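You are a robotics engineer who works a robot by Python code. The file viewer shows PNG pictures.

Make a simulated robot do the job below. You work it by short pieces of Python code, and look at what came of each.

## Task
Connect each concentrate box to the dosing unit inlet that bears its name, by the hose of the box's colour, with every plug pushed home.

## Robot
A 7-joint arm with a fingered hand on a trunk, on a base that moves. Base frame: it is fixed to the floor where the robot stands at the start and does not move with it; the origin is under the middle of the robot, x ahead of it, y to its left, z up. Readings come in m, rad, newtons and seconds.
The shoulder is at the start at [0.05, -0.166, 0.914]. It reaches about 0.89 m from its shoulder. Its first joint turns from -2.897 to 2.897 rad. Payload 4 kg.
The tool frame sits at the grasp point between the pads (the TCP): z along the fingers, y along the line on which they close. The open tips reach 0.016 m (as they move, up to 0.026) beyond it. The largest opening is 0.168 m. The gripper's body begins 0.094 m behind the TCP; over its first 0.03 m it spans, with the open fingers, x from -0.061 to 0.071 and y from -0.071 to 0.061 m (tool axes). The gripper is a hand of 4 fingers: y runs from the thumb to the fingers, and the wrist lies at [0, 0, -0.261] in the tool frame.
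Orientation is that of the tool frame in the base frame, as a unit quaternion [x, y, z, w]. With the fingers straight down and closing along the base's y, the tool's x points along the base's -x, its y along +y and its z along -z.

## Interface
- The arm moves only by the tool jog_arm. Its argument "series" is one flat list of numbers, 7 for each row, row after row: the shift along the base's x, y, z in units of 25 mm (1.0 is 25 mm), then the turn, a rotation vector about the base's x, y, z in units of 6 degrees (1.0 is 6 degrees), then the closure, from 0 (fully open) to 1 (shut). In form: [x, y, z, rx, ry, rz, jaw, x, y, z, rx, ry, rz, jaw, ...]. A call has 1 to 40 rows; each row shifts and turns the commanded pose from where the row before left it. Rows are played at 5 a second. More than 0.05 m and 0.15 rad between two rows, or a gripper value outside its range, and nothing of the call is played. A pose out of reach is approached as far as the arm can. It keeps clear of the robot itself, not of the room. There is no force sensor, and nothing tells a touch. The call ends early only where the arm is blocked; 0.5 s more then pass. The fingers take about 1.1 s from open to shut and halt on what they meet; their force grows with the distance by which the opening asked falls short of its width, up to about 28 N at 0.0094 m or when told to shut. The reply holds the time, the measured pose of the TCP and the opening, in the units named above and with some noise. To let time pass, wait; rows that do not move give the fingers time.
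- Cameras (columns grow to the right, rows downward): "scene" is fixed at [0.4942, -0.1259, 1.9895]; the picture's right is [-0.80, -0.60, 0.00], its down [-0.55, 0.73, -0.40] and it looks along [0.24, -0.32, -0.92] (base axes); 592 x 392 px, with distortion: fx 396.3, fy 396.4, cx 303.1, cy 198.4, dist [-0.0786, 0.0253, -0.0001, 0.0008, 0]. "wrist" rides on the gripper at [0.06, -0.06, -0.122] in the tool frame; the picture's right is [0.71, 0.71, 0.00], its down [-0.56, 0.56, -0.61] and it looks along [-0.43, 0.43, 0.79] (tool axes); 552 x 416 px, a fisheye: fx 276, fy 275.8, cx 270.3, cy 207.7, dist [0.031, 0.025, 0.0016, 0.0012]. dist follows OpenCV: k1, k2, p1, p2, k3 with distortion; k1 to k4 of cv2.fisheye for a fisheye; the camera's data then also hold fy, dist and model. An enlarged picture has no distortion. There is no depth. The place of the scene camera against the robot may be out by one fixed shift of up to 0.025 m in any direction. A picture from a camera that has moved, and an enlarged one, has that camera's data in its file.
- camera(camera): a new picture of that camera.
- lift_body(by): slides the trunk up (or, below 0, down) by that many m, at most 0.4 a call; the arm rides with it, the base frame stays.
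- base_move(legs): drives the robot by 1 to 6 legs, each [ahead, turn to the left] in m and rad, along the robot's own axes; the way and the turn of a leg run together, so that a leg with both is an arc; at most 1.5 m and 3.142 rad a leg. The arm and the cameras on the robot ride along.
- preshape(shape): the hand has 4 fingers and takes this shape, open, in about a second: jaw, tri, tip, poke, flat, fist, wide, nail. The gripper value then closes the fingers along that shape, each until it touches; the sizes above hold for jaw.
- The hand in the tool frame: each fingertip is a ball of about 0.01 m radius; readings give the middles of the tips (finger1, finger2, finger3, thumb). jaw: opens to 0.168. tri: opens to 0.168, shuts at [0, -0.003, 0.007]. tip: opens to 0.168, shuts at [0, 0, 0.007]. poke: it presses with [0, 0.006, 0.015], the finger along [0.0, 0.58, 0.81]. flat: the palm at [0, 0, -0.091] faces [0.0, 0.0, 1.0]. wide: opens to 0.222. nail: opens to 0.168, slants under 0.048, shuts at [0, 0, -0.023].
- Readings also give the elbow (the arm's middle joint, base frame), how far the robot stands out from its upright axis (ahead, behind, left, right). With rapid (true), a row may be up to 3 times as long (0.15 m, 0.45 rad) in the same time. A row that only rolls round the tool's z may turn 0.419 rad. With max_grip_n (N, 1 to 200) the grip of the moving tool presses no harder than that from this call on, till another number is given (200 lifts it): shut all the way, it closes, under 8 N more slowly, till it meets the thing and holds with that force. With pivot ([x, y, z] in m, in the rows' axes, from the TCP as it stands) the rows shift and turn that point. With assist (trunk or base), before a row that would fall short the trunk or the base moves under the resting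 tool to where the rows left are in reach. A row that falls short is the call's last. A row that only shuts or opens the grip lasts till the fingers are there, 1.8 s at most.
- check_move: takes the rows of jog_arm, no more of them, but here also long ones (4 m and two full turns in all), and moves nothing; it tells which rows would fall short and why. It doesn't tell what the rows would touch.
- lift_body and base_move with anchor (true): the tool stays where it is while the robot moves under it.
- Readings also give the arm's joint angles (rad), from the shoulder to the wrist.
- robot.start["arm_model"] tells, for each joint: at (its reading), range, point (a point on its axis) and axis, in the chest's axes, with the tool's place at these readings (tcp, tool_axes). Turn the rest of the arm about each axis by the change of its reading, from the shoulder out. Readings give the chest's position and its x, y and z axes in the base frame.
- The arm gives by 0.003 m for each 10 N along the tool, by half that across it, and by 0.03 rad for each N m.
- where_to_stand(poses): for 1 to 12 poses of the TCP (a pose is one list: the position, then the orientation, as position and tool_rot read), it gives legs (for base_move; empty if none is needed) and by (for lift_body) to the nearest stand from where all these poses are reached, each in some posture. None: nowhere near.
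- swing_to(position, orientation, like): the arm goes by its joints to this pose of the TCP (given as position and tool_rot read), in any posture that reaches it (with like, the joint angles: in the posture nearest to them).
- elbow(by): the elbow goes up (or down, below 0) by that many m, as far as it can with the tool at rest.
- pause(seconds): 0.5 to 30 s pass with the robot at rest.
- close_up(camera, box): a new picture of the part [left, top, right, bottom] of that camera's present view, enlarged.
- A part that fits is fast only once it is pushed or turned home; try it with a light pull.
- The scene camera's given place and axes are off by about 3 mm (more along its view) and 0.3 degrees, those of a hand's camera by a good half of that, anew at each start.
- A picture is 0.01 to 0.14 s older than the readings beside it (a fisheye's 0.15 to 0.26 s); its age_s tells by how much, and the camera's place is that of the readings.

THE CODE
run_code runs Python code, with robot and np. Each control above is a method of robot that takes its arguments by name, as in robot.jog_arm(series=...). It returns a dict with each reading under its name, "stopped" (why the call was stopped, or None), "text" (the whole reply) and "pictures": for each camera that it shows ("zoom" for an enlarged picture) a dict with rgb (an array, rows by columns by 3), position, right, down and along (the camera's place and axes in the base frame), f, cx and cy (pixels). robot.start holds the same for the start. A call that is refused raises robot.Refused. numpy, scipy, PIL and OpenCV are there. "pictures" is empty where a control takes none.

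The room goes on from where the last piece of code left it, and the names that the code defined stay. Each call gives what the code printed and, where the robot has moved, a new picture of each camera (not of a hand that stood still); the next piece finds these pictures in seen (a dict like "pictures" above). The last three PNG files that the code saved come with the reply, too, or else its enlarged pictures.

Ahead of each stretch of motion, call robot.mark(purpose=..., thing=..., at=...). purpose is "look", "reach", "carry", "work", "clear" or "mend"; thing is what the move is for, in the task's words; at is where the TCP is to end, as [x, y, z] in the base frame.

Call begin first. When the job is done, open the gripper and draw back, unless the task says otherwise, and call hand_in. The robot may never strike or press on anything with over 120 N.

Request:
begin()

```text
The code runs in /workdir/runs/start0.
time_s: 0.0
position: [0.1986, -0.4345, 1.0318]
tool_rot: [0.0, 1.0, 0.0, 0.001]
finger_gap: 0.1679
shape: jaw
fingertips: [[0.0928, -0.0007, 0.007], [0.0, 0.0938, 0.007], [-0.0935, 0.0005, 0.0068], [-0.0002, -0.0923, 0.0069]]
joint angles: [1.634, -0.438, -0.026, 1.597, -0.559, 1.571, -2.208]
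elbow: [0.0597, -0.1965, 1.2567]
trunk travel left (down, up): [-0.478, 0.112]
robot x, y, heading: [-0.0008, 0.0009, 0.001]
stands out: [0.303, 0.255, 0.267, 0.539]
chest position: [0.0007, -0.0009, 0.9938]
chest axes: [[1.0, 0.0, 0.0], [0.0, 1.0, 0.0001], [0.0, -0.0001, 1.0]]
at 0 s; pictures: scene, wrist
```

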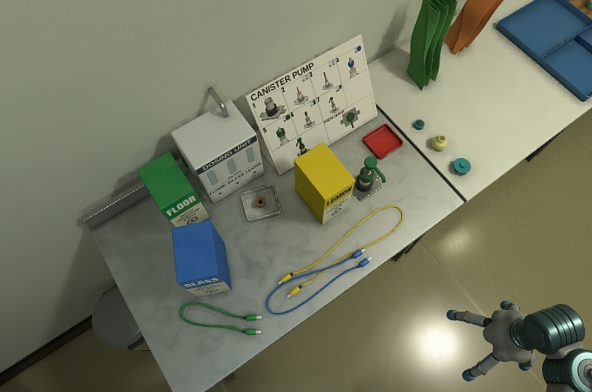

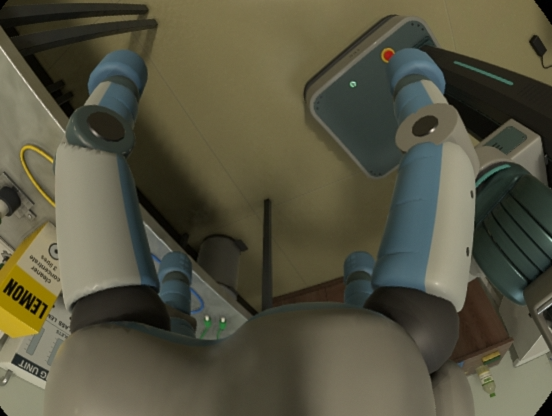

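```python
from PIL import Image
print(robot.start.keys())
for k,v in robot.start.items():
    if k not in('pictures','text'): print(k,v)
for c,p in robot.start['pictures'].items():
    print(c,{k:v for k,v in p.items() if k!='rgb'})
Z={}
def zoom(name,cam,box):
    r=robot.close_up(camera=cam,box=box)
    p=r['pictures']['zoom']; Z[name]=p
    Image.fromarray(p['rgb']).save(name+'.png')
    print(name,p['rgb'].shape,{k:v for k,v in p.items() if k!='rgb'})
    return p
zoom('a','scene',[130,90,330,240])
zoom('b','scene',[160,220,320,350])
zoom('c','scene',[260,180,420,320])
```

```text
dict_keys(['stopped', 'text', 'time_s', 'position', 'tool_rot', 'finger_gap', 'shape', 'fingertips', 'joint angles', 'elbow', 'trunk travel left (down, up)', 'robot x, y, heading', 'stands out', 'chest position', 'chest axes', 'pictures', 'arm_model'])
stopped None
time_s 0.0
position [0.1986, -0.4345, 1.0318]
tool_rot [0.0, 1.0, 0.0, 0.001]
finger_gap 0.1679
shape jaw
fingertips [[0.0928, -0.0007, 0.007], [0.0, 0.0938, 0.007], [-0.0935, 0.0005, 0.0068], [-0.0002, -0.0923, 0.0069]]
joint angles [1.634, -0.438, -0.026, 1.597, -0.559, 1.571, -2.208]
elbow [0.0597, -0.1965, 1.2567]
trunk travel left (down, up) [-0.478, 0.112]
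robot x, y, heading [-0.0008, 0.0009, 0.001]
stands out [0.303, 0.255, 0.267, 0.539]
chest position [0.0007, -0.0009, 0.9938]
chest axes [[1.0, 0.0, 0.0], [0.0, 1.0, 0.0001], [0.0, -0.0001, 1.0]]
arm_model {'at': [1.63363, -0.43738, -0.02635, 1.59715, -0.55903, 1.5708, -2.20802], 'range': [[-2.86234, 2.86234], [-2.35619, 2.35619], [-1.46608, 2.05949], [0.03491, 2.56563], [-1.46608, 1.46608], [-2.00713, 2.00713], [-3.00197, 3.00197]], 'point': [[0.06, 0.0001, -0.1597], [0.0496, -0.1656, -0.0797], [0.0496, -0.1656, 0.0001], [0.0603, -0.1926, 0.2632], [0.1376, -0.3895, 0.2992], [0.1978, -0.434, 0.2992], [0.1978, -0.434, 0.2292]], 'axis': [[0.0, -0.0001, -1.0], [0.0, -0.0001, -1.0], [0.9307, 0.3658, -0.0001], [0.9307, 0.3658, -0.0001], [-0.0001, -0.0001, -1.0], [0.595, 0.8038, -0.0001], [0.0, -0.0001, -1.0]], 'slides': [False, False, False, False, False, False, False], 'tcp': [0.1978, -0.434, 0.0384], 'tool_axes': [[-1.0, 0.0, 0.0], [0.0, 1.0, -0.0001], [0.0, -0.0001, -1.0]]}
scene {'position': array([ 0.4942, -0.1259,  1.9895]), 'right': array([-0.7984, -0.6022,  0.    ]), 'down': array([-0.5512,  0.7308, -0.4025]), 'along': array([ 0.2424, -0.3214, -0.9154]), 'f': 396.3, 'cx': 303.1, 'cy': 198.4, 'fy': 396.4, 'dist': array([-0.0786,  0.0253, -0.0001,  0.0008,  0.    ]), 'model': 'radial', 'age_s': 0.034}
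wrist {'position': array([ 0.1371, -0.4942,  1.1536]), 'right': array([-7.074e-01,  7.068e-01,  4.000e-04]), 'down': array([0.5573, 0.5574, 0.6154]), 'along': array([ 0.4347,  0.4356, -0.7882]), 'f': 276.0, 'cx': 270.3, 'cy': 207.7, 'fy': 275.8, 'dist': array([0.031 , 0.025 , 0.0016, 0.0012]), 'model': 'fisheye', 'age_s': 0.216}
a (393, 592, 3) {'position': array([ 0.4942, -0.1259,  1.9895]), 'right': array([-0.7984, -0.6022,  0.    ]), 'down': array([-0.5512,  0.7308, -0.4025]), 'along': array([ 0.2424, -0.3214, -0.9154]), 'f': 1017.3, 'cx': 488.1, 'cy': 283.8, 'age_s': 0.034}
b (393, 592, 3) {'position': array([ 0.4942, -0.1259,  1.9895]), 'right': array([-0.7984, -0.6022,  0.    ]), 'down': array([-0.5512,  0.7308, -0.4025]), 'along': array([ 0.2424, -0.3214, -0.9154]), 'f': 1167.8, 'cx': 486.4, 'cy': -63.9, 'age_s': 0.034}
c (393, 592, 3) {'position': array([ 0.4942, -0.1259,  1.9895]), 'right': array([-0.7984, -0.6022,  0.    ]), 'down': array([-0.5512,  0.7308, -0.4025]), 'along': array([ 0.2424, -0.3214, -0.9154]), 'f': 1097.4, 'cx': 192.1, 'cy': 51.1, 'age_s': 0.034}
at 0 s; pictures: a.png, b.png, c.png
```

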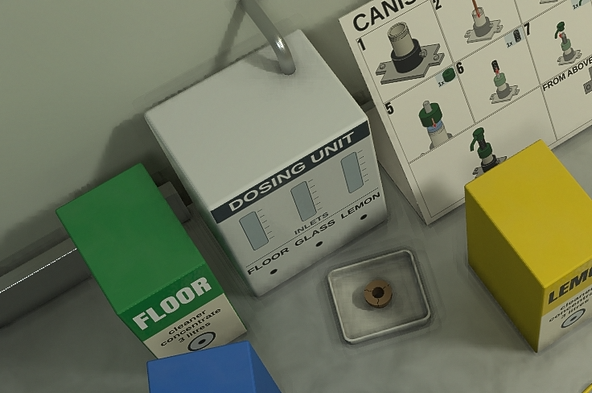

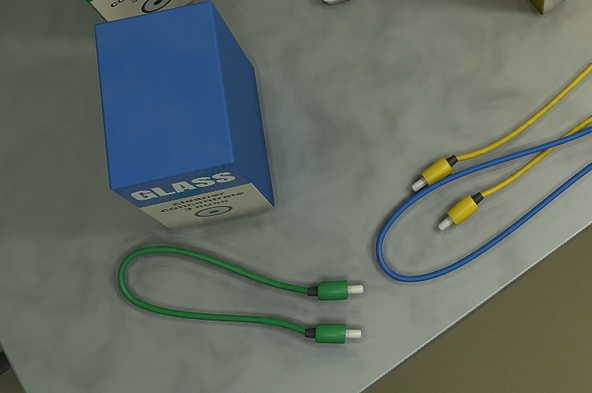

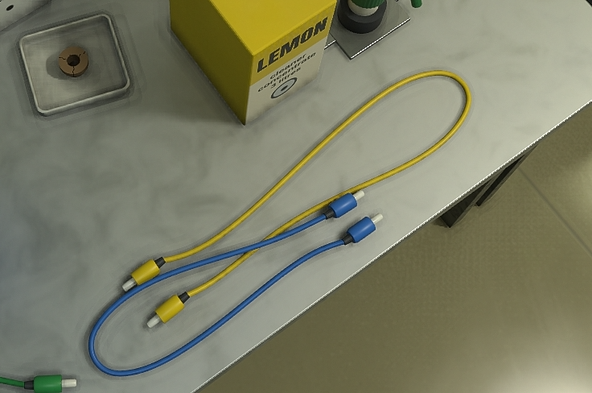

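```python
zoom('d','scene',[195,150,285,215])
zoom('e','scene',[160,190,250,305])
zoom('f','scene',[290,160,390,230])
```

```text
d (393, 592, 3) {'position': array([ 0.4942, -0.1259,  1.9895]), 'right': array([-0.7984, -0.6022,  0.    ]), 'down': array([-0.5512,  0.7308, -0.4025]), 'along': array([ 0.2424, -0.3214, -0.9154]), 'f': 2374.5, 'cx': 676.7, 'cy': 292.0, 'age_s': 0.034}
e (393, 592, 3) {'position': array([ 0.4942, -0.1259,  1.9895]), 'right': array([-0.7984, -0.6022,  0.    ]), 'down': array([-0.5512,  0.7308, -0.4025]), 'along': array([ 0.2424, -0.3214, -0.9154]), 'f': 1331.8, 'cx': 629.8, 'cy': 28.4, 'age_s': 0.034}
f (393, 592, 3) {'position': array([ 0.4942, -0.1259,  1.9895]), 'right': array([-0.7984, -0.6022,  0.    ]), 'down': array([-0.5512,  0.7308, -0.4025]), 'along': array([ 0.2424, -0.3214, -0.9154]), 'f': 2212.5, 'cx': 88.9, 'cy': 215.1, 'age_s': 0.034}
at 0 s; pictures: d.png, e.png, f.png
```

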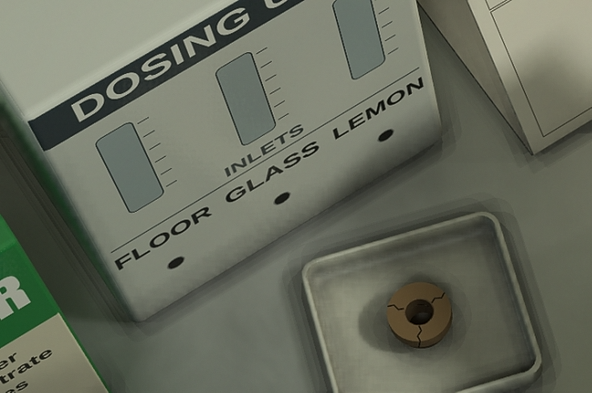

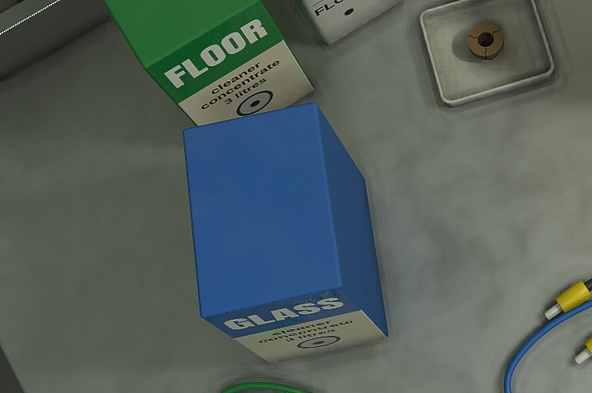

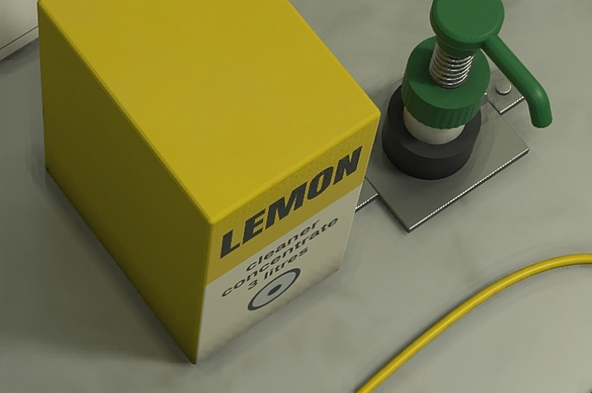

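```python
zoom('g','scene',[220,300,280,345])
zoom('h','scene',[260,260,320,310])
zoom('i','scene',[325,235,385,280])
```

```text
g (393, 592, 3) {'position': array([ 0.4942, -0.1259,  1.9895]), 'right': array([-0.7984, -0.6022,  0.    ]), 'down': array([-0.5512,  0.7308, -0.4025]), 'along': array([ 0.2424, -0.3214, -0.9154]), 'f': 3345.8, 'cx': 750.3, 'cy': -862.4, 'age_s': 0.034}
h (393, 592, 3) {'position': array([ 0.4942, -0.1259,  1.9895]), 'right': array([-0.7984, -0.6022,  0.    ]), 'down': array([-0.5512,  0.7308, -0.4025]), 'along': array([ 0.2424, -0.3214, -0.9154]), 'f': 3069.3, 'cx': 398.2, 'cy': -477.7, 'age_s': 0.034}
i (393, 592, 3) {'position': array([ 0.4942, -0.1259,  1.9895]), 'right': array([-0.7984, -0.6022,  0.    ]), 'down': array([-0.5512,  0.7308, -0.4025]), 'along': array([ 0.2424, -0.3214, -0.9154]), 'f': 3422.8, 'cx': -154.3, 'cy': -316.5, 'age_s': 0.034}
at 0 s; pictures: g.png, h.png, i.png
```

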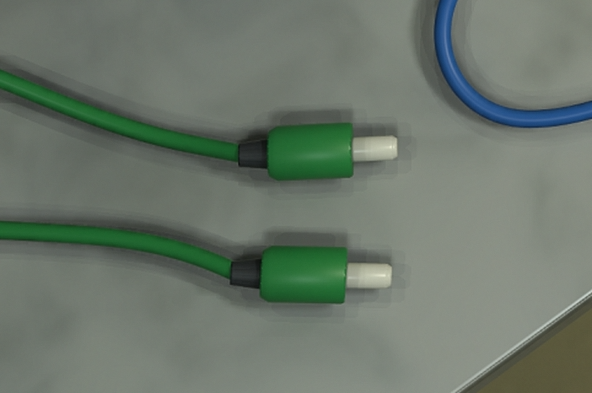

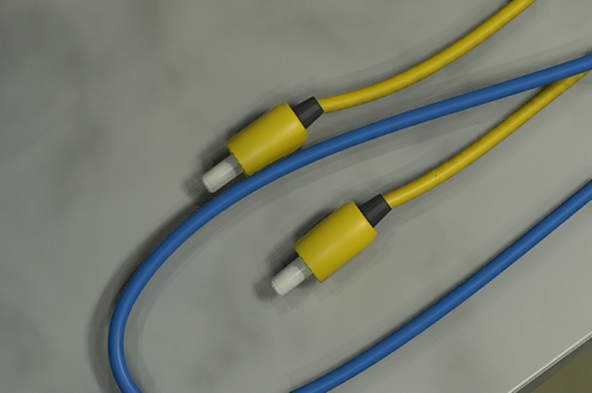

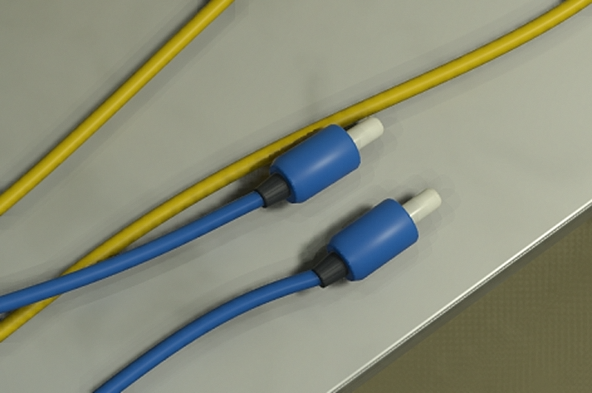

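```python
zoom('w1','wrist',[0,130,120,400])
zoom('w2','wrist',[150,260,260,350])
p=robot.camera(camera='wrist')['pictures']['wrist']
Image.fromarray(p['rgb']).resize((1104,832),Image.LANCZOS).save('w0.png')
```

```text
w1 (552, 552, 3) {'position': array([ 0.1371, -0.4942,  1.1536]), 'right': array([-7.074e-01,  7.068e-01,  4.000e-04]), 'down': array([0.5573, 0.5574, 0.6154]), 'along': array([ 0.4347,  0.4356, -0.7882]), 'f': 351.1, 'cx': 670.9, 'cy': 140.7, 'age_s': 0.216}
w2 (552, 552, 3) {'position': array([ 0.1371, -0.4942,  1.1536]), 'right': array([-7.074e-01,  7.068e-01,  4.000e-04]), 'down': array([0.5573, 0.5574, 0.6154]), 'along': array([ 0.4347,  0.4356, -0.7882]), 'f': 1183.5, 'cx': 596.2, 'cy': -190.5, 'age_s': 0.216}
at 0 s; pictures: w1.png, w2.png, w0.png
```

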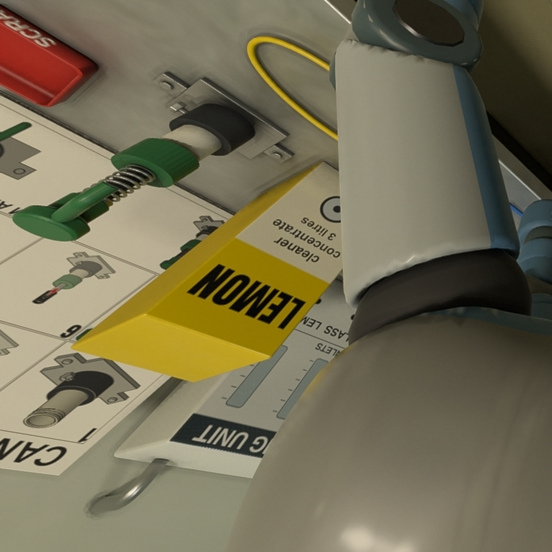

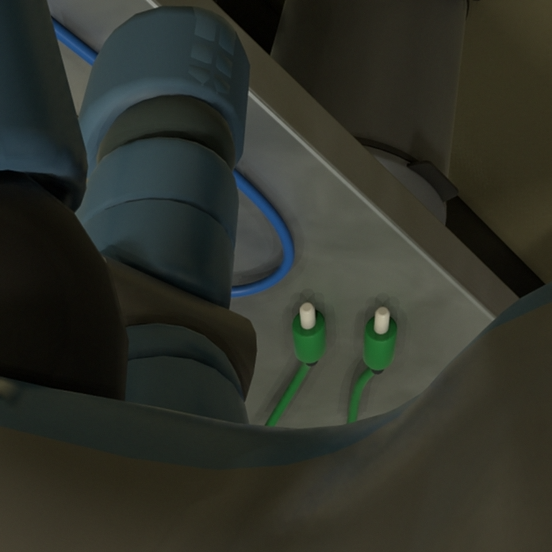

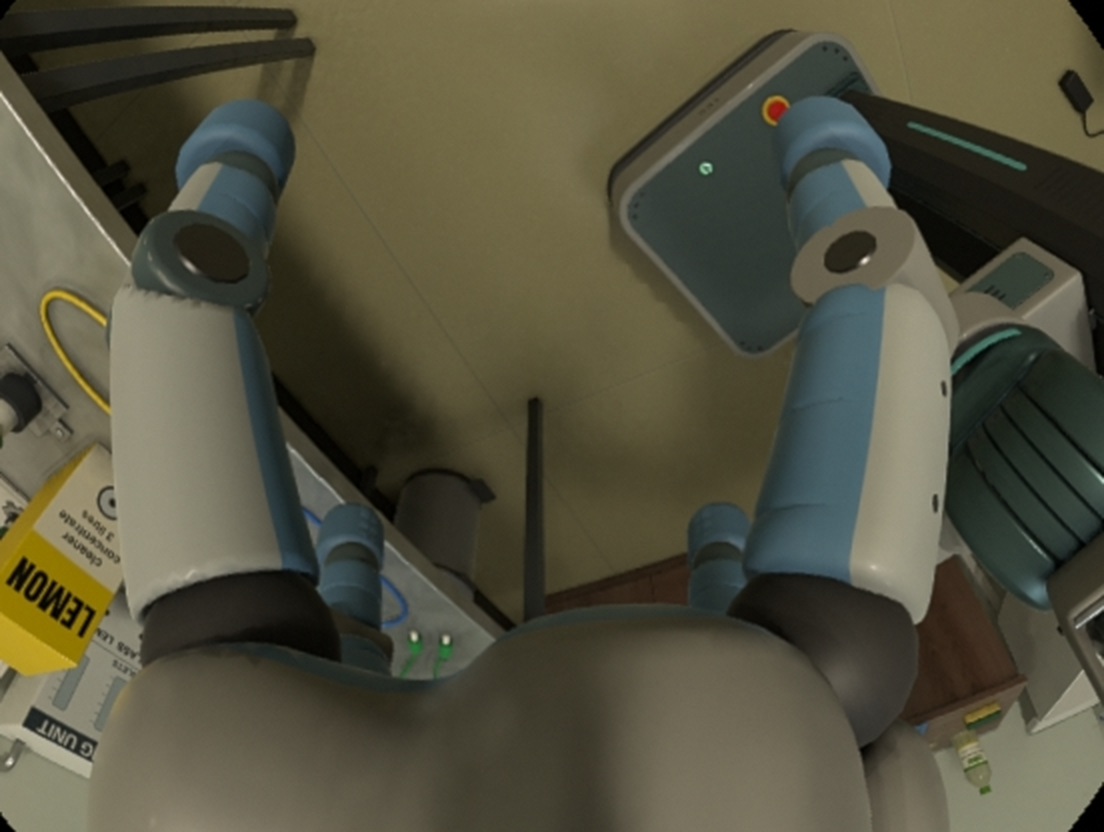

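```python
import cv2
from scipy.spatial.transform import Rotation as Rot
def ray(p,uv):
    u,v=uv
    if 'dist' in p and p.get('dist') is not None:
        K=np.array([[p['f'],0,p['cx']],[0,p['fy'],p['cy']],[0,0,1]])
        pt=np.array([[[u,v]]],float)
        if p['model']=='fisheye':
            x,y=cv2.fisheye.undistortPoints(pt,K,np.array(p['dist']))[0,0]
        else:
            x,y=cv2.undistortPoints(pt,K,np.array(p['dist']))[0,0]
    else:
        x=(u-p['cx'])/p['f'];y=(v-p['cy'])/p['f']
    d=np.array(p['along'])+x*np.array(p['right'])+y*np.array(p['down'])
    return np.array(p['position'],float),d/np.linalg.norm(d)
def proj(p,X):
    X=np.atleast_2d(X)-np.array(p['position'])
    C=np.stack([X@p['right'],X@p['down'],X@p['along']],1)
    if 'dist' in p and p.get('dist') is not None:
        K=np.array([[p['f'],0,p['cx']],[0,p['fy'],p['cy']],[0,0,1]])
        if p['model']=='fisheye':
            return cv2.fisheye.projectPoints(C[None],np.zeros(3),np.zeros(3),K,np.array(p['dist']))[0][0]
        return cv2.projectPoints(C,np.zeros(3),np.zeros(3),K,np.array(p['dist']))[0][:,0]
    return np.stack([p['cx']+p['f']*C[:,0]/C[:,2],p['cy']+p['f']*C[:,1]/C[:,2]],1)
def tri(rays):
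    A=np.zeros((3,3));b=np.zeros(3)
    for o,d in rays:
        M=np.eye(3)-np.outer(d,d);A+=M;b+=M@o
    X=np.linalg.solve(A,b)
    return X,[np.round((np.eye(3)-np.outer(d,d))@(X-o),4) for o,d in rays]
def onz(p,uv,z):
    o,d=ray(p,uv);return o+d*(z-o[2])/d[2]
np.set_printoptions(precision=4,suppress=True,linewidth=150)
print(tri([ray(Z['g'],(397,148)),ray(Z['w2'],(307,308))]))
print(tri([ray(Z['g'],(391,276)),ray(Z['w2'],(383,312))]))
print('lemon top front right',tri([ray(Z['f'],(380,112)),ray(Z['w1'],(76,343))]))
print('lemon top front right',tri([ray(Z['f'],(380,112)),ray(Z['w1'],(142,313))]))
print('lemon top front left',tri([ray(Z['f'],(213,222)),ray(Z['w1'],(270,357))]))
print('lemon socket',tri([ray(Z['f'],(275,290)),ray(Z['w1'],(337,209))]))
print('lemon bottom',tri([ray(Z['f'],(342,264)),ray(Z['w1'],(324,162))]))
```

```text
(array([ 0.678 , -0.1708,  0.8123]), [array([ 0.0018, -0.0027,  0.0004]), array([-0.0018,  0.0027, -0.0004])])
(array([ 0.6537, -0.1377,  0.8111]), [array([ 0.002 , -0.0027,  0.0003]), array([-0.002 ,  0.0027, -0.0003])])
lemon top front right (array([ 0.6681, -0.6033,  1.0311]), [array([-0.0013, -0.0104,  0.0048]), array([ 0.0013,  0.0104, -0.0048])])
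lemon top front right (array([ 0.6729, -0.6019,  1.0067]), [array([ 0.    ,  0.0003, -0.0002]), array([-0.    , -0.0003,  0.0002])])
lemon top front left (array([ 0.7042, -0.5042,  1.0071]), [array([ 0.    , -0.0001,  0.    ]), array([-0.    ,  0.0001, -0.    ])])
lemon socket (array([ 0.6861, -0.5517,  0.8515]), [array([ 0.    , -0.0003,  0.0001]), array([-0.    ,  0.0003, -0.0001])])
lemon bottom (array([ 0.671 , -0.6008,  0.8109]), [array([-0.0001,  0.0019, -0.0008]), array([ 0.0001, -0.0019,  0.0008])])
at 0 s; pictures: none, as the robot has not moved
```

```python
S=robot.start['pictures']['scene']
for n,pic,pts,z in [('table','S',[(91,229),(466,200),(200,391),(173,391)],0.80),
  ('glass top','e',[(184,128),(317,103),(342,287),(201,317)],1.005),
  ('glass bot','e',[(387,336),(268,362),(365,180)],0.80),
  ('floor top','a',[(57,210),(141,163),(206,262),(120,316)],1.005),
  ('floor bot','e',[(313,89)],0.80),
  ('floor sock','e',[(255,103)],0.85),('glass sock','e',[(319,342)],0.85),
  ('lemon top','a',[(465,186),(541,140)],1.005),('lemon top','f',[(213,222),(380,112)],1.005),
  ('lemon bot','f',[(194,363),(342,264),(46,170)],0.80),
  ('dos bot','d',[(138,321),(441,143)],0.80),
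  ('dos top','a',[(145,112),(298,31),(367,118),(209,210)],1.02),
  ('dos sock','d',[(176,263),(282,198),(386,135)],0.85),
  ('tray','a',[(328,270),(412,249),(432,320),(346,345)],0.815),
  ('green1','g',[(397,148),(353,150),(268,153),(239,154)],0.811),
  ('green2','g',[(391,276),(346,275),(261,274),(231,273)],0.811),
  ('y1','h',[(206,184),(236,163),(298,121),(319,106)],0.811),
  ('y2','h',[(276,287),(306,265),(366,219),(386,203)],0.811),
  ('b1','i',[(380,125),(351,142),(283,183),(260,196)],0.811),
  ('b2','i',[(438,196),(409,216),(341,260),(318,275)],0.811),
  ]:
    p=S if pic=='S' else Z[pic]
    print(n,[onz(p,q,z).round(4).tolist() for q in pts])
def topmap(p,z,xr=(0.4,1.2),yr=(-1.0,0.2),res=0.001):
    xs=np.arange(xr[1],xr[0],-res);ys=np.arange(yr[1],yr[0],-res)
    X,Y=np.meshgrid(xs,ys,indexing='ij')
    uv=proj(p,np.stack([X.ravel(),Y.ravel(),np.full(X.size,z)],1)).reshape(X.shape+(2,)).astype(np.float32)
    im=cv2.remap(p['rgb'],uv[...,0],uv[...,1],cv2.INTER_CUBIC)
    for x in np.arange(np.ceil(xr[0]*10)/10,xr[1],0.1):
        r=int((xr[1]-x)/res);cv2.line(im,(0,r),(im.shape[1],r),(255,255,255),1);cv2.putText(im,'%.1f'%x,(2,r-2),0,0.5,(255,0,0),1)
    for y in np.arange(np.ceil(yr[0]*10)/10,yr[1],0.1):
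        c=int((yr[1]-y)/res);cv2.line(im,(c,0),(c,im.shape[0]),(255,255,255),1);cv2.putText(im,'%.1f'%y,(c+2,14),0,0.5,(255,0,0),1)
    return im
Image.fromarray(topmap(S,0.805)).save('map.png')
p=zoom('hand','scene',[430,280,592,392])
R0=Rot.from_quat(robot.start['tool_rot'])
tips=R0.apply(robot.start['fingertips'])+robot.start['position']
print(tips,proj(p,tips))
```

```text
table [[1.2932, -0.0427, 0.8], [0.3749, -0.8638, 0.8], [0.6873, 0.0901, 0.8], [0.7465, 0.1365, 0.8]]
glass top [[0.982, -0.1938, 1.005], [0.9131, -0.2718, 1.005], [0.7993, -0.1748, 1.005], [0.8673, -0.0956, 1.005]]
glass bot [[0.8017, -0.1764, 0.8], [0.8702, -0.0963, 0.8], [0.913, -0.2725, 0.8]]
floor top [[1.1838, -0.2583, 1.005], [1.1526, -0.3559, 1.005], [1.0106, -0.3105, 1.005], [1.0392, -0.2111, 1.005]]
floor bot [[1.013, -0.3105, 0.8]]
floor sock [[1.0242, -0.2607, 0.85]]
glass sock [[0.8314, -0.1358, 0.85]]
lemon top [[0.8463, -0.5504, 1.005], [0.8139, -0.6488, 1.005]]
lemon top [[0.7046, -0.5049, 1.005], [0.6732, -0.6032, 1.005]]
lemon bot [[0.7058, -0.5061, 0.8], [0.6729, -0.6074, 0.8], [0.8471, -0.5515, 0.8]]
dos bot [[1.0329, -0.3532, 0.8], [0.9702, -0.5368, 0.8]]
dos top [[1.1861, -0.4024, 1.02], [1.1227, -0.5902, 1.02], [0.9817, -0.5467, 1.02], [1.0428, -0.3548, 1.02]]
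dos sock [[1.0167, -0.3804, 0.85], [0.9971, -0.4429, 0.85], [0.977, -0.5054, 0.85]]
tray [[0.9789, -0.4312, 0.815], [0.9123, -0.5185, 0.815], [0.8313, -0.4571, 0.815], [0.8951, -0.3675, 0.815]]
green1 [[0.6763, -0.1681, 0.811], [0.6878, -0.1586, 0.811], [0.7102, -0.1404, 0.811], [0.7179, -0.1343, 0.811]]
green2 [[0.6516, -0.1349, 0.811], [0.6639, -0.1261, 0.811], [0.6868, -0.1092, 0.811], [0.695, -0.1034, 0.811]]
y1 [[0.6983, -0.2742, 0.811], [0.6941, -0.2875, 0.811], [0.685, -0.3147, 0.811], [0.6821, -0.3242, 0.811]]
y2 [[0.653, -0.2597, 0.811], [0.649, -0.2731, 0.811], [0.6413, -0.3005, 0.811], [0.6389, -0.31, 0.811]]
b1 [[0.5511, -0.5171, 0.811], [0.5558, -0.5057, 0.811], [0.5667, -0.4788, 0.811], [0.5706, -0.47, 0.811]]
b2 [[0.5204, -0.5078, 0.811], [0.5246, -0.4956, 0.811], [0.535, -0.4681, 0.811], [0.5384, -0.4588, 0.811]]
hand (393, 592, 3) {'position': array([ 0.4942, -0.1259,  1.9895]), 'right': array([-0.7984, -0.6022,  0.    ]), 'down': array([-0.5512,  0.7308, -0.4025]), 'along': array([ 0.2424, -0.3214, -0.9154]), 'f': 1288.5, 'cx': -405.1, 'cy': -268.1, 'age_s': 0.034}
[[ 0.1058 -0.4352  1.0246]
 [ 0.1986 -0.3407  1.0248]
 [ 0.2921 -0.434   1.0252]
 [ 0.1988 -0.5268  1.0249]] [[314.6853 277.7535]
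 [129.5574 308.8421]
 [ 74.0748 110.9018]
 [248.9309  85.5851]]
at 0 s; pictures: map.png, hand.png
```

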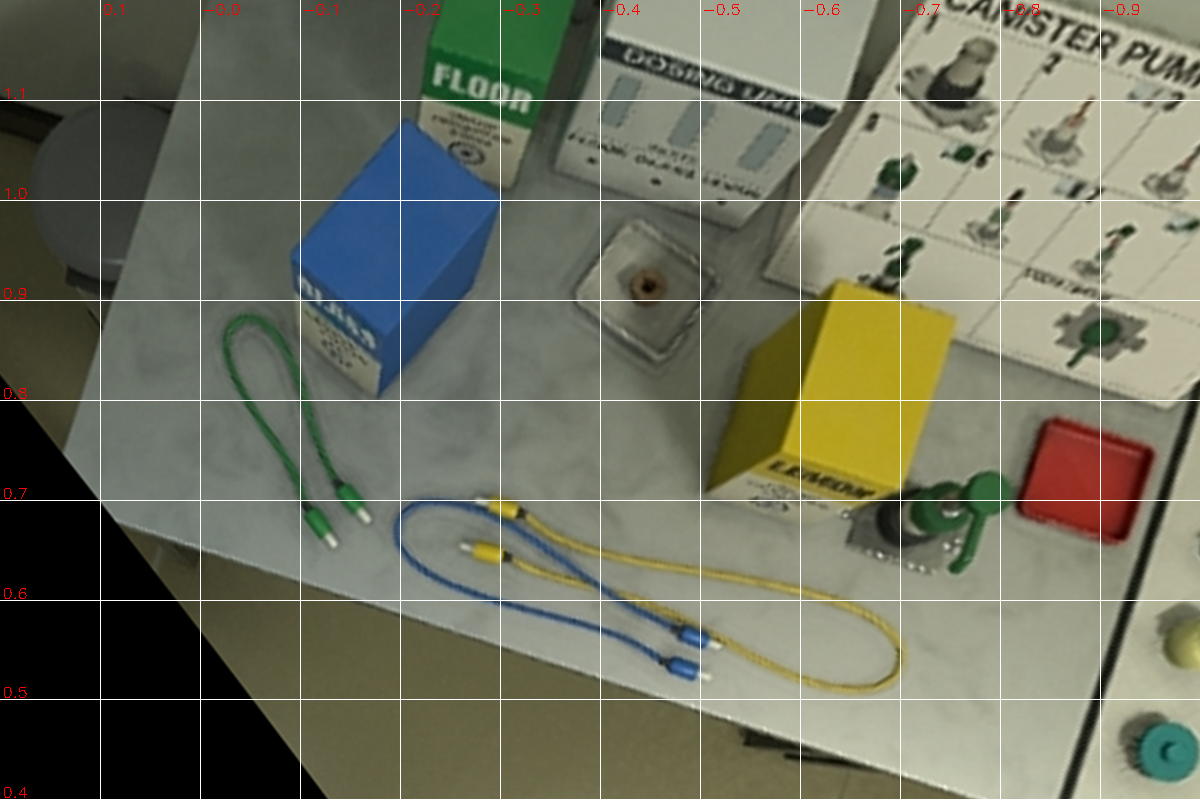

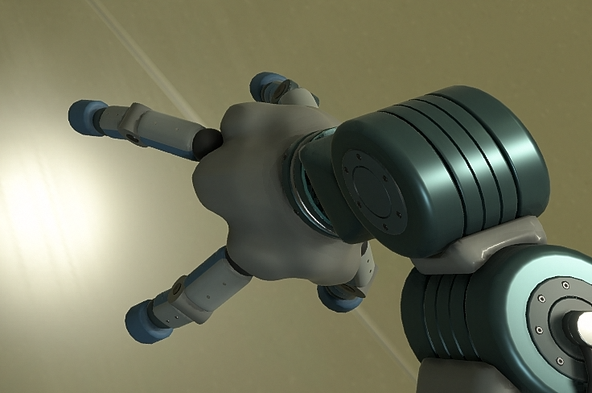

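```python
def zoom(name,cam,box,scale=1,quiet=True):
    r=robot.close_up(camera=cam,box=box)
    p=r['pictures']['zoom']; Z[name]=p
    im=Image.fromarray(p['rgb'])
    if scale!=1: im=im.resize((int(im.width*scale),int(im.height*scale)),Image.LANCZOS)
    im.save(name+'.png')
    return p
p=zoom('hand2','scene',[440,292,560,385],2)
p=zoom('arm2','scene',[500,290,592,392],2)
p=zoom('wall','wrist',[290,0,552,330],2)
print(proj(Z['hand2'],tips)*2)
```

```text
[[734.7095 574.0225]
 [287.1556 649.1805]
 [153.0241 170.652 ]
 [575.7456 109.4477]]
at 0 s; pictures: hand2.png, arm2.png, wall.png
```

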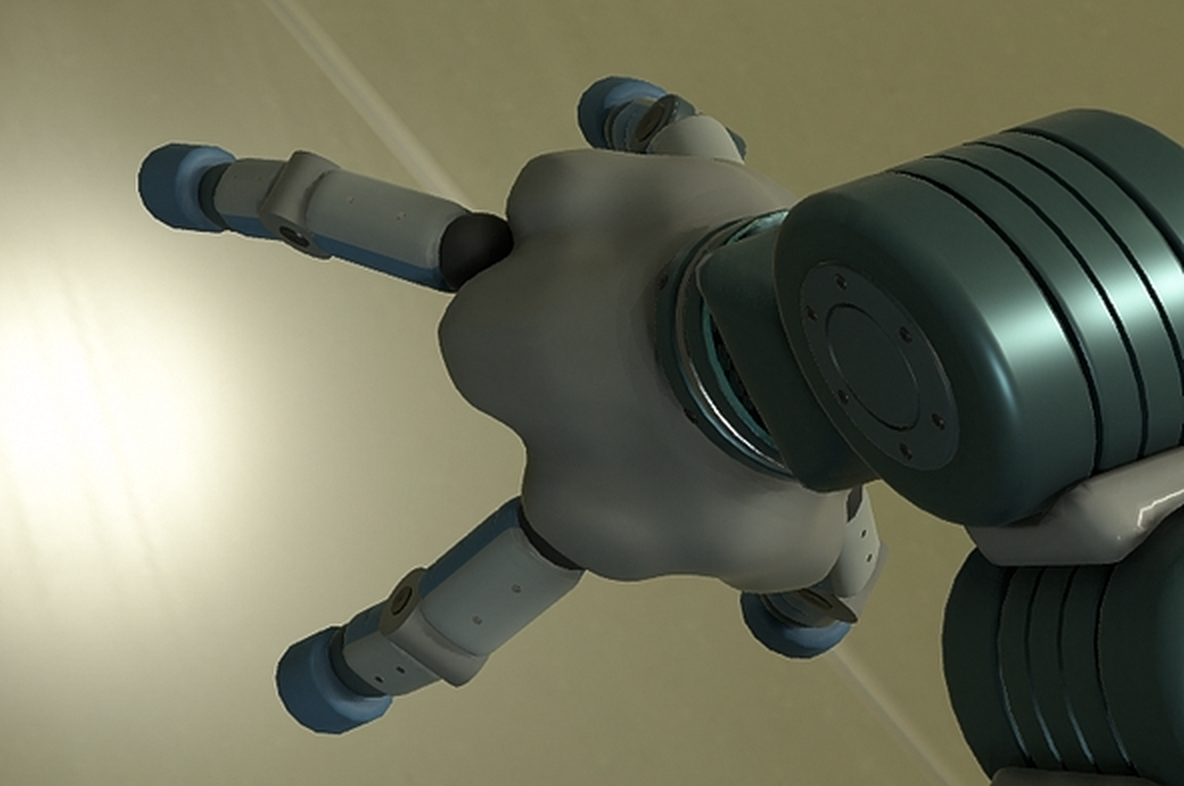

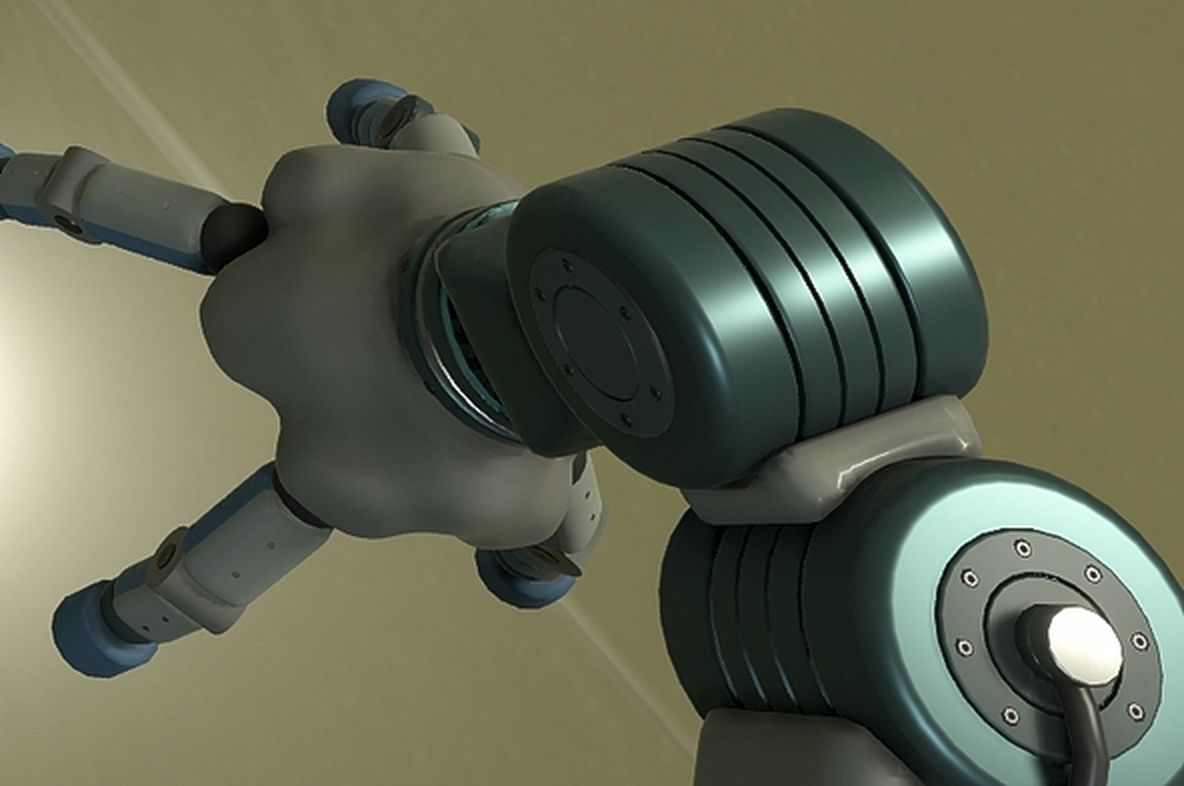

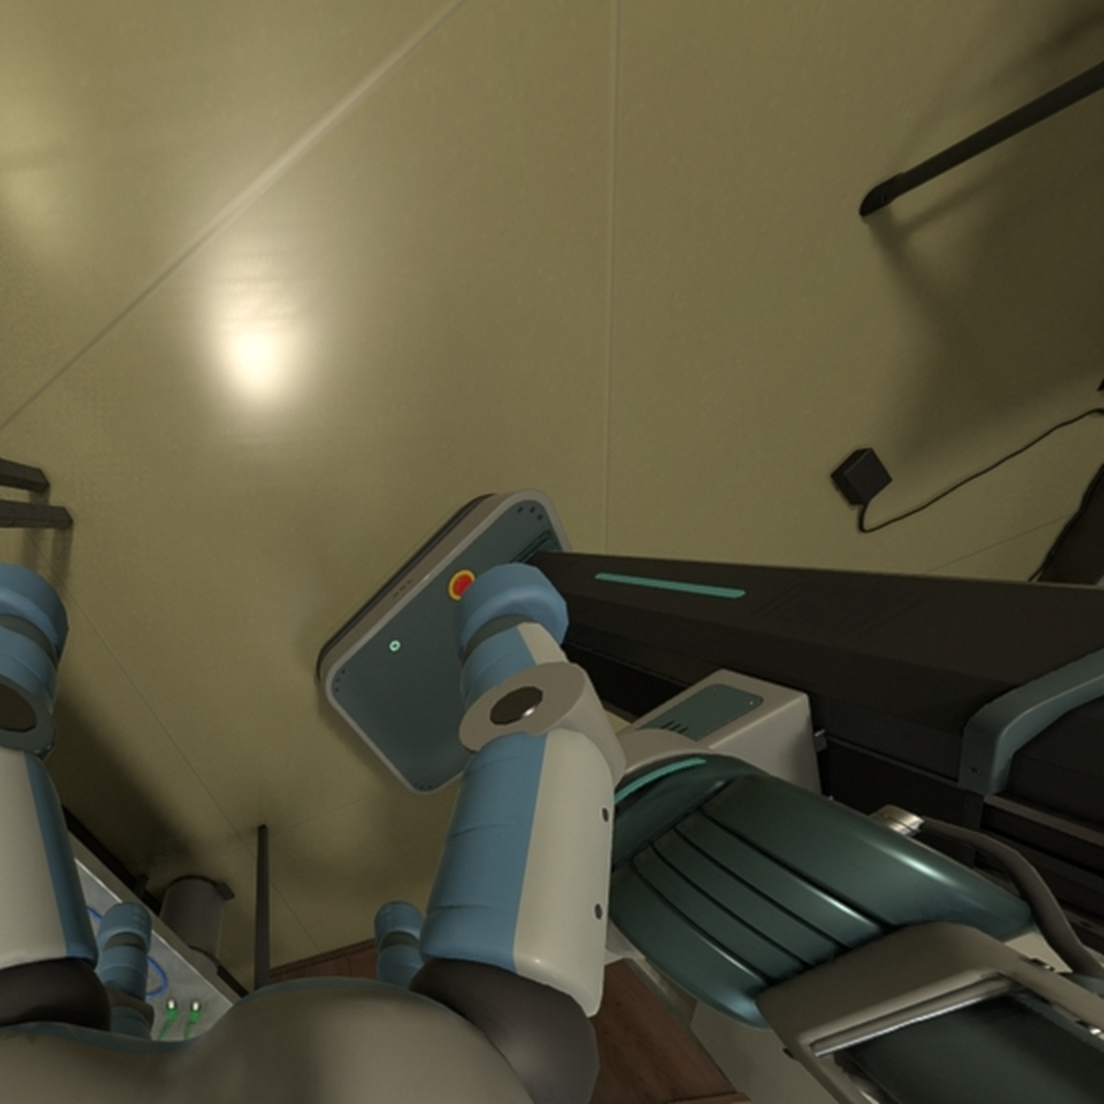

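```python
from scipy.optimize import least_squares
obs=np.array([(797,608),(328,682),(180,186),(620,118)])/2
cor=[(('g',(397,148)),('w2',(307,308))),(('g',(391,276)),('w2',(383,312))),(('f',(380,112)),('w1',(142,313))),(('f',(213,222)),('w1',(270,357))),(('f',(275,290)),('w1',(337,209)))]
def shifted(p,s):
    q=dict(p);q['position']=np.array(p['position'])+s;return q
def res(x):
    s=x[:3];r=[]
    p=shifted(Z['hand2'],s)
    for t,o in zip(tips,obs):
        O,d=ray(p,o);r+=list((np.eye(3)-np.outer(d,d))@(t-O))
    for (a,ua),(b,ub) in cor:
        X,e=tri([ray(shifted(Z[a],s),ua),ray(Z[b],ub)]);r+=list(np.cross(ray(Z[a],ua)[1],ray(Z[b],ub)[1])@(Z[a]['position']+s-Z[b]['position'])*np.array([0.5]))
    return np.array(r+list(s*0.05))
o=least_squares(res,np.zeros(3));print(o.x,o.fun)
s=o.x
for (a,ua),(b,ub) in cor: print(tri([ray(shifted(Z[a],s),ua),ray(Z[b],ub)]))
```

```text
[ 0.0033 -0.0081 -0.0298] [ 0.0017  0.0006 -0.0009  0.0002  0.0009 -0.0003 -0.0011 -0.0003  0.0004 -0.0011  0.0013 -0.0002 -0.0007 -0.0004 -0.0022 -0.0016 -0.0015  0.0002
 -0.0004 -0.0015]
(array([ 0.6748, -0.1756,  0.8155]), [array([ 0.0004, -0.0007,  0.0001]), array([-0.0004,  0.0007, -0.0001])])
(array([ 0.6508, -0.1432,  0.8145]), [array([ 0.0003, -0.0004,  0.    ]), array([-0.0003,  0.0004, -0.    ])])
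(array([ 0.6709, -0.599 ,  1.0061]), [array([-0.0002, -0.0022,  0.001 ]), array([ 0.0002,  0.0022, -0.001 ])])
(array([ 0.7013, -0.5026,  1.0072]), [array([ 0.0001, -0.0016,  0.0007]), array([-0.0001,  0.0016, -0.0007])])
(array([ 0.6845, -0.5502,  0.8517]), [array([ 0.0002, -0.0017,  0.0007]), array([-0.0002,  0.0017, -0.0007])])
at 0 s; pictures: none, as the robot has not moved
```

```python
SH=np.array([0.003,-0.007,-0.025])
def sc(n): return shifted(S if n=='S' else Z[n],SH)
ZT=0.803
e1=onz(sc('S'),(466,200),ZT);e2=onz(sc('S'),(200,391),ZT)
vv=(e2-e1)/np.linalg.norm(e2-e1);uu=np.cross(vv,[0,0,1]);HT=np.arctan2(uu[1],uu[0]);print('table heading',np.degrees(HT))
RT=Rot.from_euler('z',HT)
def T(X): return RT.inv().apply(X)
def B(X): return RT.apply(X)
L={}
for n,pic,pts,z in [('table','S',[(91,229),(466,200),(200,391),(173,391)],ZT),
  ('glass top','e',[(184,128),(317,103),(342,287),(201,317)],1.006),
  ('glass bot','e',[(387,336),(268,362),(365,180)],ZT),
  ('floor top','a',[(57,210),(141,163),(206,262),(120,316)],1.006),
  ('floor bot','e',[(313,89)],ZT),
  ('floor sock','e',[(255,103)],0.851),('glass sock','e',[(319,342)],0.851),('lemon sock','f',[(275,290)],0.851),
  ('lemon top2','a',[(465,186),(541,140)],1.006),('lemon top','f',[(213,222),(380,112)],1.006),
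  ('lemon bot','f',[(194,363),(342,264),(46,170)],ZT),
  ('dos bot','d',[(138,321),(441,143)],ZT),
  ('dos top','a',[(145,112),(298,31),(367,118),(209,210)],1.045),
  ('dos sock','d',[(176,263),(282,198),(386,135)],0.84),
  ('tray','a',[(328,270),(412,249),(432,320),(346,345)],0.818),
  ('g1','g',[(397,148),(353,150),(268,153),(239,154)],0.813),
  ('g2','g',[(391,276),(346,275),(261,274),(231,273)],0.813),
  ('y1','h',[(206,184),(236,163),(298,121),(319,106)],0.813),
  ('y2','h',[(276,287),(306,265),(366,219),(386,203)],0.813),
  ('b1','i',[(380,125),(351,142),(283,183),(260,196)],0.813),
  ('b2','i',[(438,196),(409,216),(341,260),(318,275)],0.813),
  ('gw','g',[(310,124),(310,179),(375,136),(375,161),(100,222),(100,241)],0.813),
  ]:
    L[n]=np.array([onz(sc(pic),q,z) for q in pts])
    print(n,T(L[n]).round(4).tolist())
g=L['gw'];print(np.linalg.norm(g[0]-g[1]),np.linalg.norm(g[2]-g[3]),np.linalg.norm(g[4]-g[5]),np.linalg.norm(np.diff(L['g1'],axis=0),axis=1))
AM=robot.start['arm_model']
q0=np.array(AM['at']);PT=np.array(AM['point']);AX=np.array(AM['axis']);AX/=np.linalg.norm(AX,axis=1)[:,None];RNG=np.array(AM['range'])
TCP0=np.array(AM['tcp']);TA0=np.array(AM['tool_axes']).T
def rod(a,t):
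    K=np.array([[0,-a[2],a[1]],[a[2],0,-a[0]],[-a[1],a[0],0]]);return np.eye(3)+np.sin(t)*K+(1-np.cos(t))*K@K
def fk(q,base):
    # base: x,y,heading,chest z
    R=rod([0,0,1],base[2]);t=np.array([base[0],base[1],base[3]])
    P=[];A=[]
    for i in range(7):
        P.append(R@PT[i]+t);A.append(R@AX[i])
        Ri=rod(AX[i],q[i]-q0[i]);t=t+R@(PT[i]-Ri@PT[i]);R=R@Ri
    return R@TCP0+t,R@TA0,np.array(P),np.array(A)
print(fk(q0,[0,0,0,0.9938]))
print(fk(np.zeros(7),[0,0,0,0.9938]))
```

```text
table heading -18.13217048393429
table [[1.23, 0.3484, 0.803], [0.6274, -0.6926, 0.803], [0.6274, 0.2875, 0.803], [0.6683, 0.3486, 0.803]]
glass top [[0.9857, 0.1134, 1.006], [0.9456, 0.0203, 1.006], [0.811, 0.0756, 1.006], [0.8499, 0.1695, 1.006]]
glass bot [[0.8145, 0.075, 0.803], [0.8538, 0.1701, 0.803], [0.947, 0.0196, 0.803]]
floor top [[1.192, 0.1148, 1.006], [1.1928, 0.0151, 1.006], [1.0476, 0.014, 1.006], [1.044, 0.1147, 1.006]]
floor bot [[1.0514, 0.0148, 0.803]]
floor sock [[1.047, 0.0644, 0.851]]
glass sock [[0.83, 0.1218, 0.851]]
lemon sock [[0.8218, -0.3088, 0.851]]
lemon top2 [[0.9682, -0.2576, 1.006], [0.9681, -0.3585, 1.006]]
lemon top [[0.8234, -0.2585, 1.006], [0.8241, -0.3589, 1.006]]
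lemon bot [[0.8258, -0.26, 0.803], [0.826, -0.3641, 0.803], [0.9707, -0.2593, 0.803]]
dos bot [[1.0828, -0.0188, 0.803], [1.0805, -0.2082, 0.803]]
dos top [[1.2191, -0.0166, 1.045], [1.2174, -0.2045, 1.045], [1.0774, -0.2069, 1.045], [1.0759, -0.0159, 1.045]]
dos sock [[1.082, -0.0498, 0.84], [1.0828, -0.1144, 0.84], [1.0832, -0.1792, 0.84]]
tray [[1.0563, -0.1076, 0.818], [1.021, -0.2087, 0.818], [0.9272, -0.1764, 0.818], [0.9592, -0.0739, 0.818]]
g1 [[0.6958, 0.0446, 0.813], [0.7036, 0.057, 0.813], [0.7189, 0.0806, 0.813], [0.7241, 0.0887, 0.813]]
g2 [[0.6628, 0.0679, 0.813], [0.6715, 0.0798, 0.813], [0.6876, 0.1025, 0.813], [0.6935, 0.1104, 0.813]]
y1 [[0.7485, -0.0472, 0.813], [0.7486, -0.0608, 0.813], [0.7485, -0.0888, 0.813], [0.7487, -0.0985, 0.813]]
y2 [[0.702, -0.0476, 0.813], [0.7023, -0.0612, 0.813], [0.7036, -0.089, 0.813], [0.7042, -0.0985, 0.813]]
b1 [[0.6856, -0.3176, 0.813], [0.6866, -0.3055, 0.813], [0.6885, -0.2772, 0.813], [0.6894, -0.2679, 0.813]]
b2 [[0.6544, -0.3182, 0.813], [0.6545, -0.3056, 0.813], [0.6558, -0.2769, 0.813], [0.6562, -0.2672, 0.813]]
gw [[0.7189, 0.0643, 0.813], [0.7039, 0.0736, 0.813], [0.7032, 0.0486, 0.813], [0.6965, 0.0529, 0.813], [0.7318, 0.1375, 0.813], [0.7266, 0.1405, 0.813]]
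0.01761368605033691 0.00800866490445792 0.005983189518725641 [0.0146 0.0282 0.0096]
(array([ 0.1978, -0.434 ,  1.0322]), array([[-1.    ,  0.    ,  0.    ],
       [ 0.    ,  1.    , -0.0001],
       [ 0.    , -0.0001, -1.    ]]), array([[ 0.06  ,  0.0001,  0.8341],
       [ 0.0496, -0.1656,  0.9141],
       [ 0.0496, -0.1656,  0.9939],
       [ 0.0603, -0.1926,  1.257 ],
       [ 0.1376, -0.3895,  1.293 ],
       [ 0.1978, -0.434 ,  1.293 ],
       [ 0.1978, -0.434 ,  1.223 ]]), array([[ 0.    , -0.0001, -1.    ],
       [ 0.    , -0.0001, -1.    ],
       [ 0.9307,  0.3658, -0.0001],
       [ 0.9307,  0.3658, -0.0001],
       [-0.0001, -0.0001, -1.    ],
       [ 0.595 ,  0.8038, -0.0001],
       [ 0.    , -0.0001, -1.    ]]))
(array([0.226 , 0.0003, 1.8033]), array([[ 0.    , -1.    , -0.0001],
       [ 1.    ,  0.    ,  0.0002],
       [-0.0002, -0.0001,  1.    ]]), array([[0.06  , 0.0001, 0.8341],
       [0.226 , 0.0001, 0.9141],
       [0.226 , 0.0001, 0.9939],
       [0.262 , 0.0002, 1.2561],
       [0.226 , 0.0002, 1.4677],
       [0.2261, 0.0003, 1.5425],
       [0.2261, 0.0003, 1.6125]]), array([[ 0.    , -0.0001, -1.    ],
       [-0.    , -0.0001, -1.    ],
       [ 0.0001,  1.    , -0.0002],
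       [ 0.0001,  1.    , -0.0002],
       [ 1.    , -0.0001, -0.    ],
       [ 0.    ,  1.    , -0.0002],
       [-0.0001,  0.0002,  1.    ]]))
at 0 s; pictures: none, as the robot has not moved
```

```python
def rect(p,origin,ex,ey,half=0.12,res=0.0003,grid=0.02):
    n=int(2*half/res);g=(np.arange(n)-n/2)*res
    X=origin+g[None,:,None]*ex+(-g)[:,None,None]*ey
    uv=proj(p,X.reshape(-1,3)).reshape(n,n,2).astype(np.float32)
    im=cv2.remap(p['rgb'],uv[...,0],uv[...,1],cv2.INTER_CUBIC)
    if grid:
        for k in np.arange(-int(half/grid),int(half/grid)+1):
            c=int(round(n/2+k*grid/res));col=(255,0,0) if k==0 else (255,255,255)
            ov=im.copy();cv2.line(ov,(c,0),(c,n),col,1);cv2.line(ov,(0,c),(n,c),col,1);im=cv2.addWeighted(im,0.6,ov,0.4,0)
    return im
P0=np.array(robot.start['position']);M0=R0.as_matrix()
ims=[]
for zt in(-0.10,-0.125):
    im=rect(shifted(Z['hand2'],np.array([0.003,-0.008,-0.027])),P0+M0[:,2]*zt,M0[:,0],M0[:,1],half=0.1)
    cv2.circle(im,(333,333),int(0.057/0.0003),(255,255,0),1);ims.append(im)
Image.fromarray(np.hstack(ims)).save('palm.png')
```

```text
at 0 s; pictures: palm.png
```

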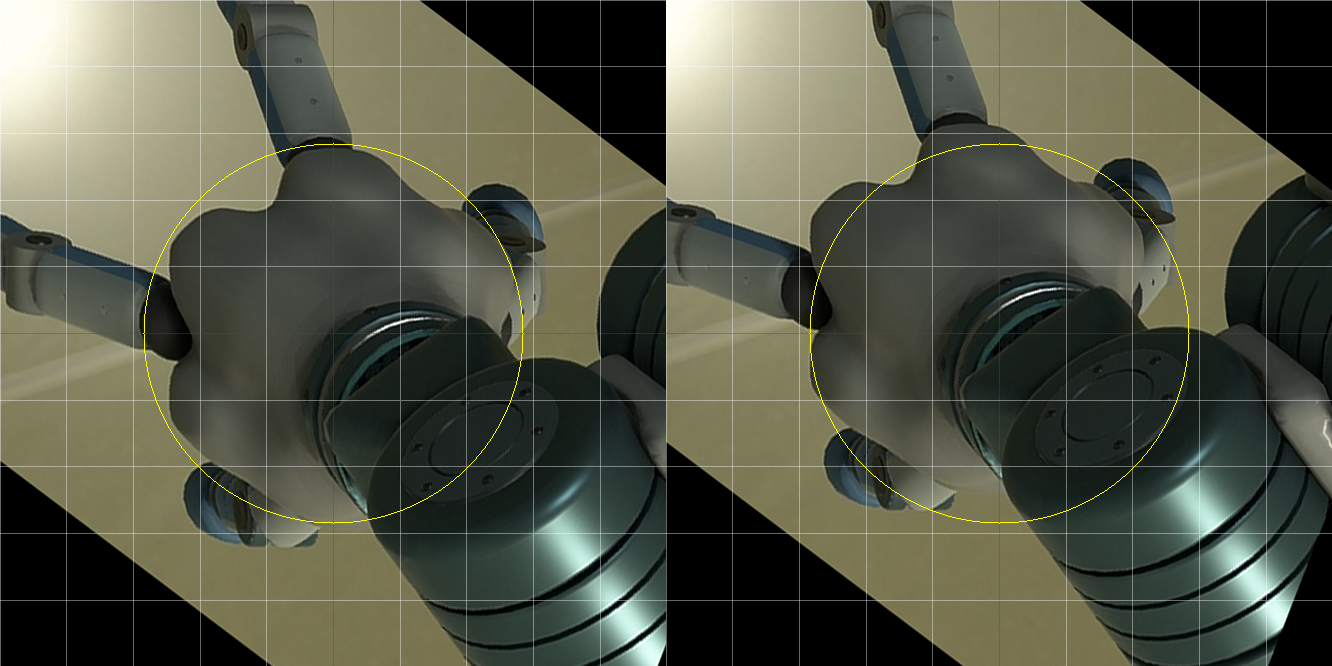

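```python
AT=np.array([-1,1,0])/np.sqrt(2);ZTl=np.array([0,0,1.]);LT=np.cross(ZTl,AT)  # tool-frame: forward, finger axis, lateral
def toolR(head,tilt,roll=0,pitch=0):
    # head: plug heading (rad, base); tilt: hand leans back; roll>0: hand leans to the plug's right
    p=np.array([np.cos(head),np.sin(head),0]);up=np.array([0,0,1.]);left=np.cross(up,p)
    up=up*np.cos(roll)-left*np.sin(roll)
    z=-up*np.cos(tilt)+p*np.sin(tilt);a=p*np.cos(tilt)+up*np.sin(tilt);l=np.cross(z,a)
    return np.stack([a,l,z],1)@np.stack([AT,LT,ZTl],0)
def hand_spheres(rf=0.027,rr=0.018):
    S_=[]
    for d,r in(((1,0),rr),((0,-1),rr),((-1,0),rf),((0,1),rf)):
        d=np.array([*d,0.])
        for t in np.linspace(0,1,11):
            S_.append([*(d*(0.046+(r-0.046)*t+0.004*np.sin(np.pi*t))+ZTl*(-0.085+0.097*t)),0.012 if t<1 else 0.011])
    for z in(-0.097,-0.11,-0.125,-0.139):
        for an in np.arange(0,6.28,0.2): S_.append([0.05*np.cos(an),0.05*np.sin(an),z,0.006])
    S_.append([0.06,-0.06,-0.122,0.017]);S_.append([0.048,-0.048,-0.135,0.017])
    for z in(-0.16,-0.19,-0.22):S_.append([0,0,z,0.04])
    S_.append([0,0,-0.261,0.062])
    return np.array(S_)
def mkbox(c,size,yaw,z0,z1): return dict(c=np.array([c[0],c[1],(z0+z1)/2]),h=np.array([size[0]/2,size[1]/2,(z1-z0)/2]),R=rod([0,0,1],yaw))
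def tbox(u,v,su,sv,yaw,z0,z1): return mkbox(B([u,v,0]),(su,sv),HT+np.radians(yaw),z0,z1)
def bdist(b,X):
    d=np.abs((X-b['c'])@b['R'])-b['h'];return np.linalg.norm(np.maximum(d,0),axis=1)+np.minimum(d.max(1),0)
OB=dict(floor=tbox(1.1195,0.0647,0.146,0.1,1,ZT,1.006),glass=tbox(0.898,0.0947,0.146,0.101,-22.7,ZT,1.006),lemon=tbox(0.896,-0.309,0.146,0.101,0,ZT,1.006),
 dos=tbox(1.152,-0.113,0.14,0.19,0,ZT,1.05),tray=tbox(0.991,-0.142,0.102,0.108,-19,ZT,0.82),table=tbox(0.93,-0.6,0.606,1.9,0,0.76,ZT),
 pump=tbox(0.83,-0.44,0.09,0.09,0,ZT,0.96),poster=tbox(1.12,-0.46,0.16,0.46,0,ZT,1.12),wall=tbox(1.33,0,0.2,3,0,0,2))
def clear(P,R,sph,ob=None):
    X=P+sph[:,:3]@R.T
    return {k:round(float((bdist(b,X)-sph[:,3]).min()),4) for k,b in (ob or OB).items()}
HS=hand_spheres()
th=np.radians(11)
for name,(du,dv,dy) in dict(none=(0,0,0),back=(-0.037,0.0155,0),u=(-0.04,0,0),diag=(-0.028,0.028,0),left=(0,0.04,0),diagrot=(-0.025,0.025,15),leftrot=(0,0.035,22)).items():
    ob={'g':tbox(0.898+du,0.0947+dv,0.146,0.101,-22.7+dy,ZT,1.006)}
    out=[]
    for ro in(0,20,30,40,50,60,70):
        R=toolR(HT,th,np.radians(ro));face=B([1.047,0.0644,0.851]);p=B([1,0,0])
        P=face-p*0.022-R@(AT*0.037+ZTl*0.008)
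        out.append(clear(P,R,HS,ob)['g'])
    print(name,out)
```

```text
none [-0.0525, -0.037, -0.0313, -0.0257, -0.0202, -0.016, -0.0127]
back [-0.0383, -0.0011, 0.0065, 0.013, 0.0196, 0.0242, 0.0274]
u [-0.0483, -0.0158, -0.0001, 0.0087, 0.0143, 0.0209, 0.0242]
diag [-0.0233, -0.0036, 0.0041, 0.0109, 0.0167, 0.0208, 0.024]
left [-0.0361, -0.0197, -0.0125, -0.0064, -0.002, 0.0016, 0.0039]
diagrot [-0.0306, -0.0127, -0.0077, -0.0009, 0.0039, 0.0075, 0.0103]
leftrot [-0.0334, -0.0137, -0.0117, -0.0101, -0.01, -0.009, -0.0072]
at 0 s; pictures: none, as the robot has not moved
```

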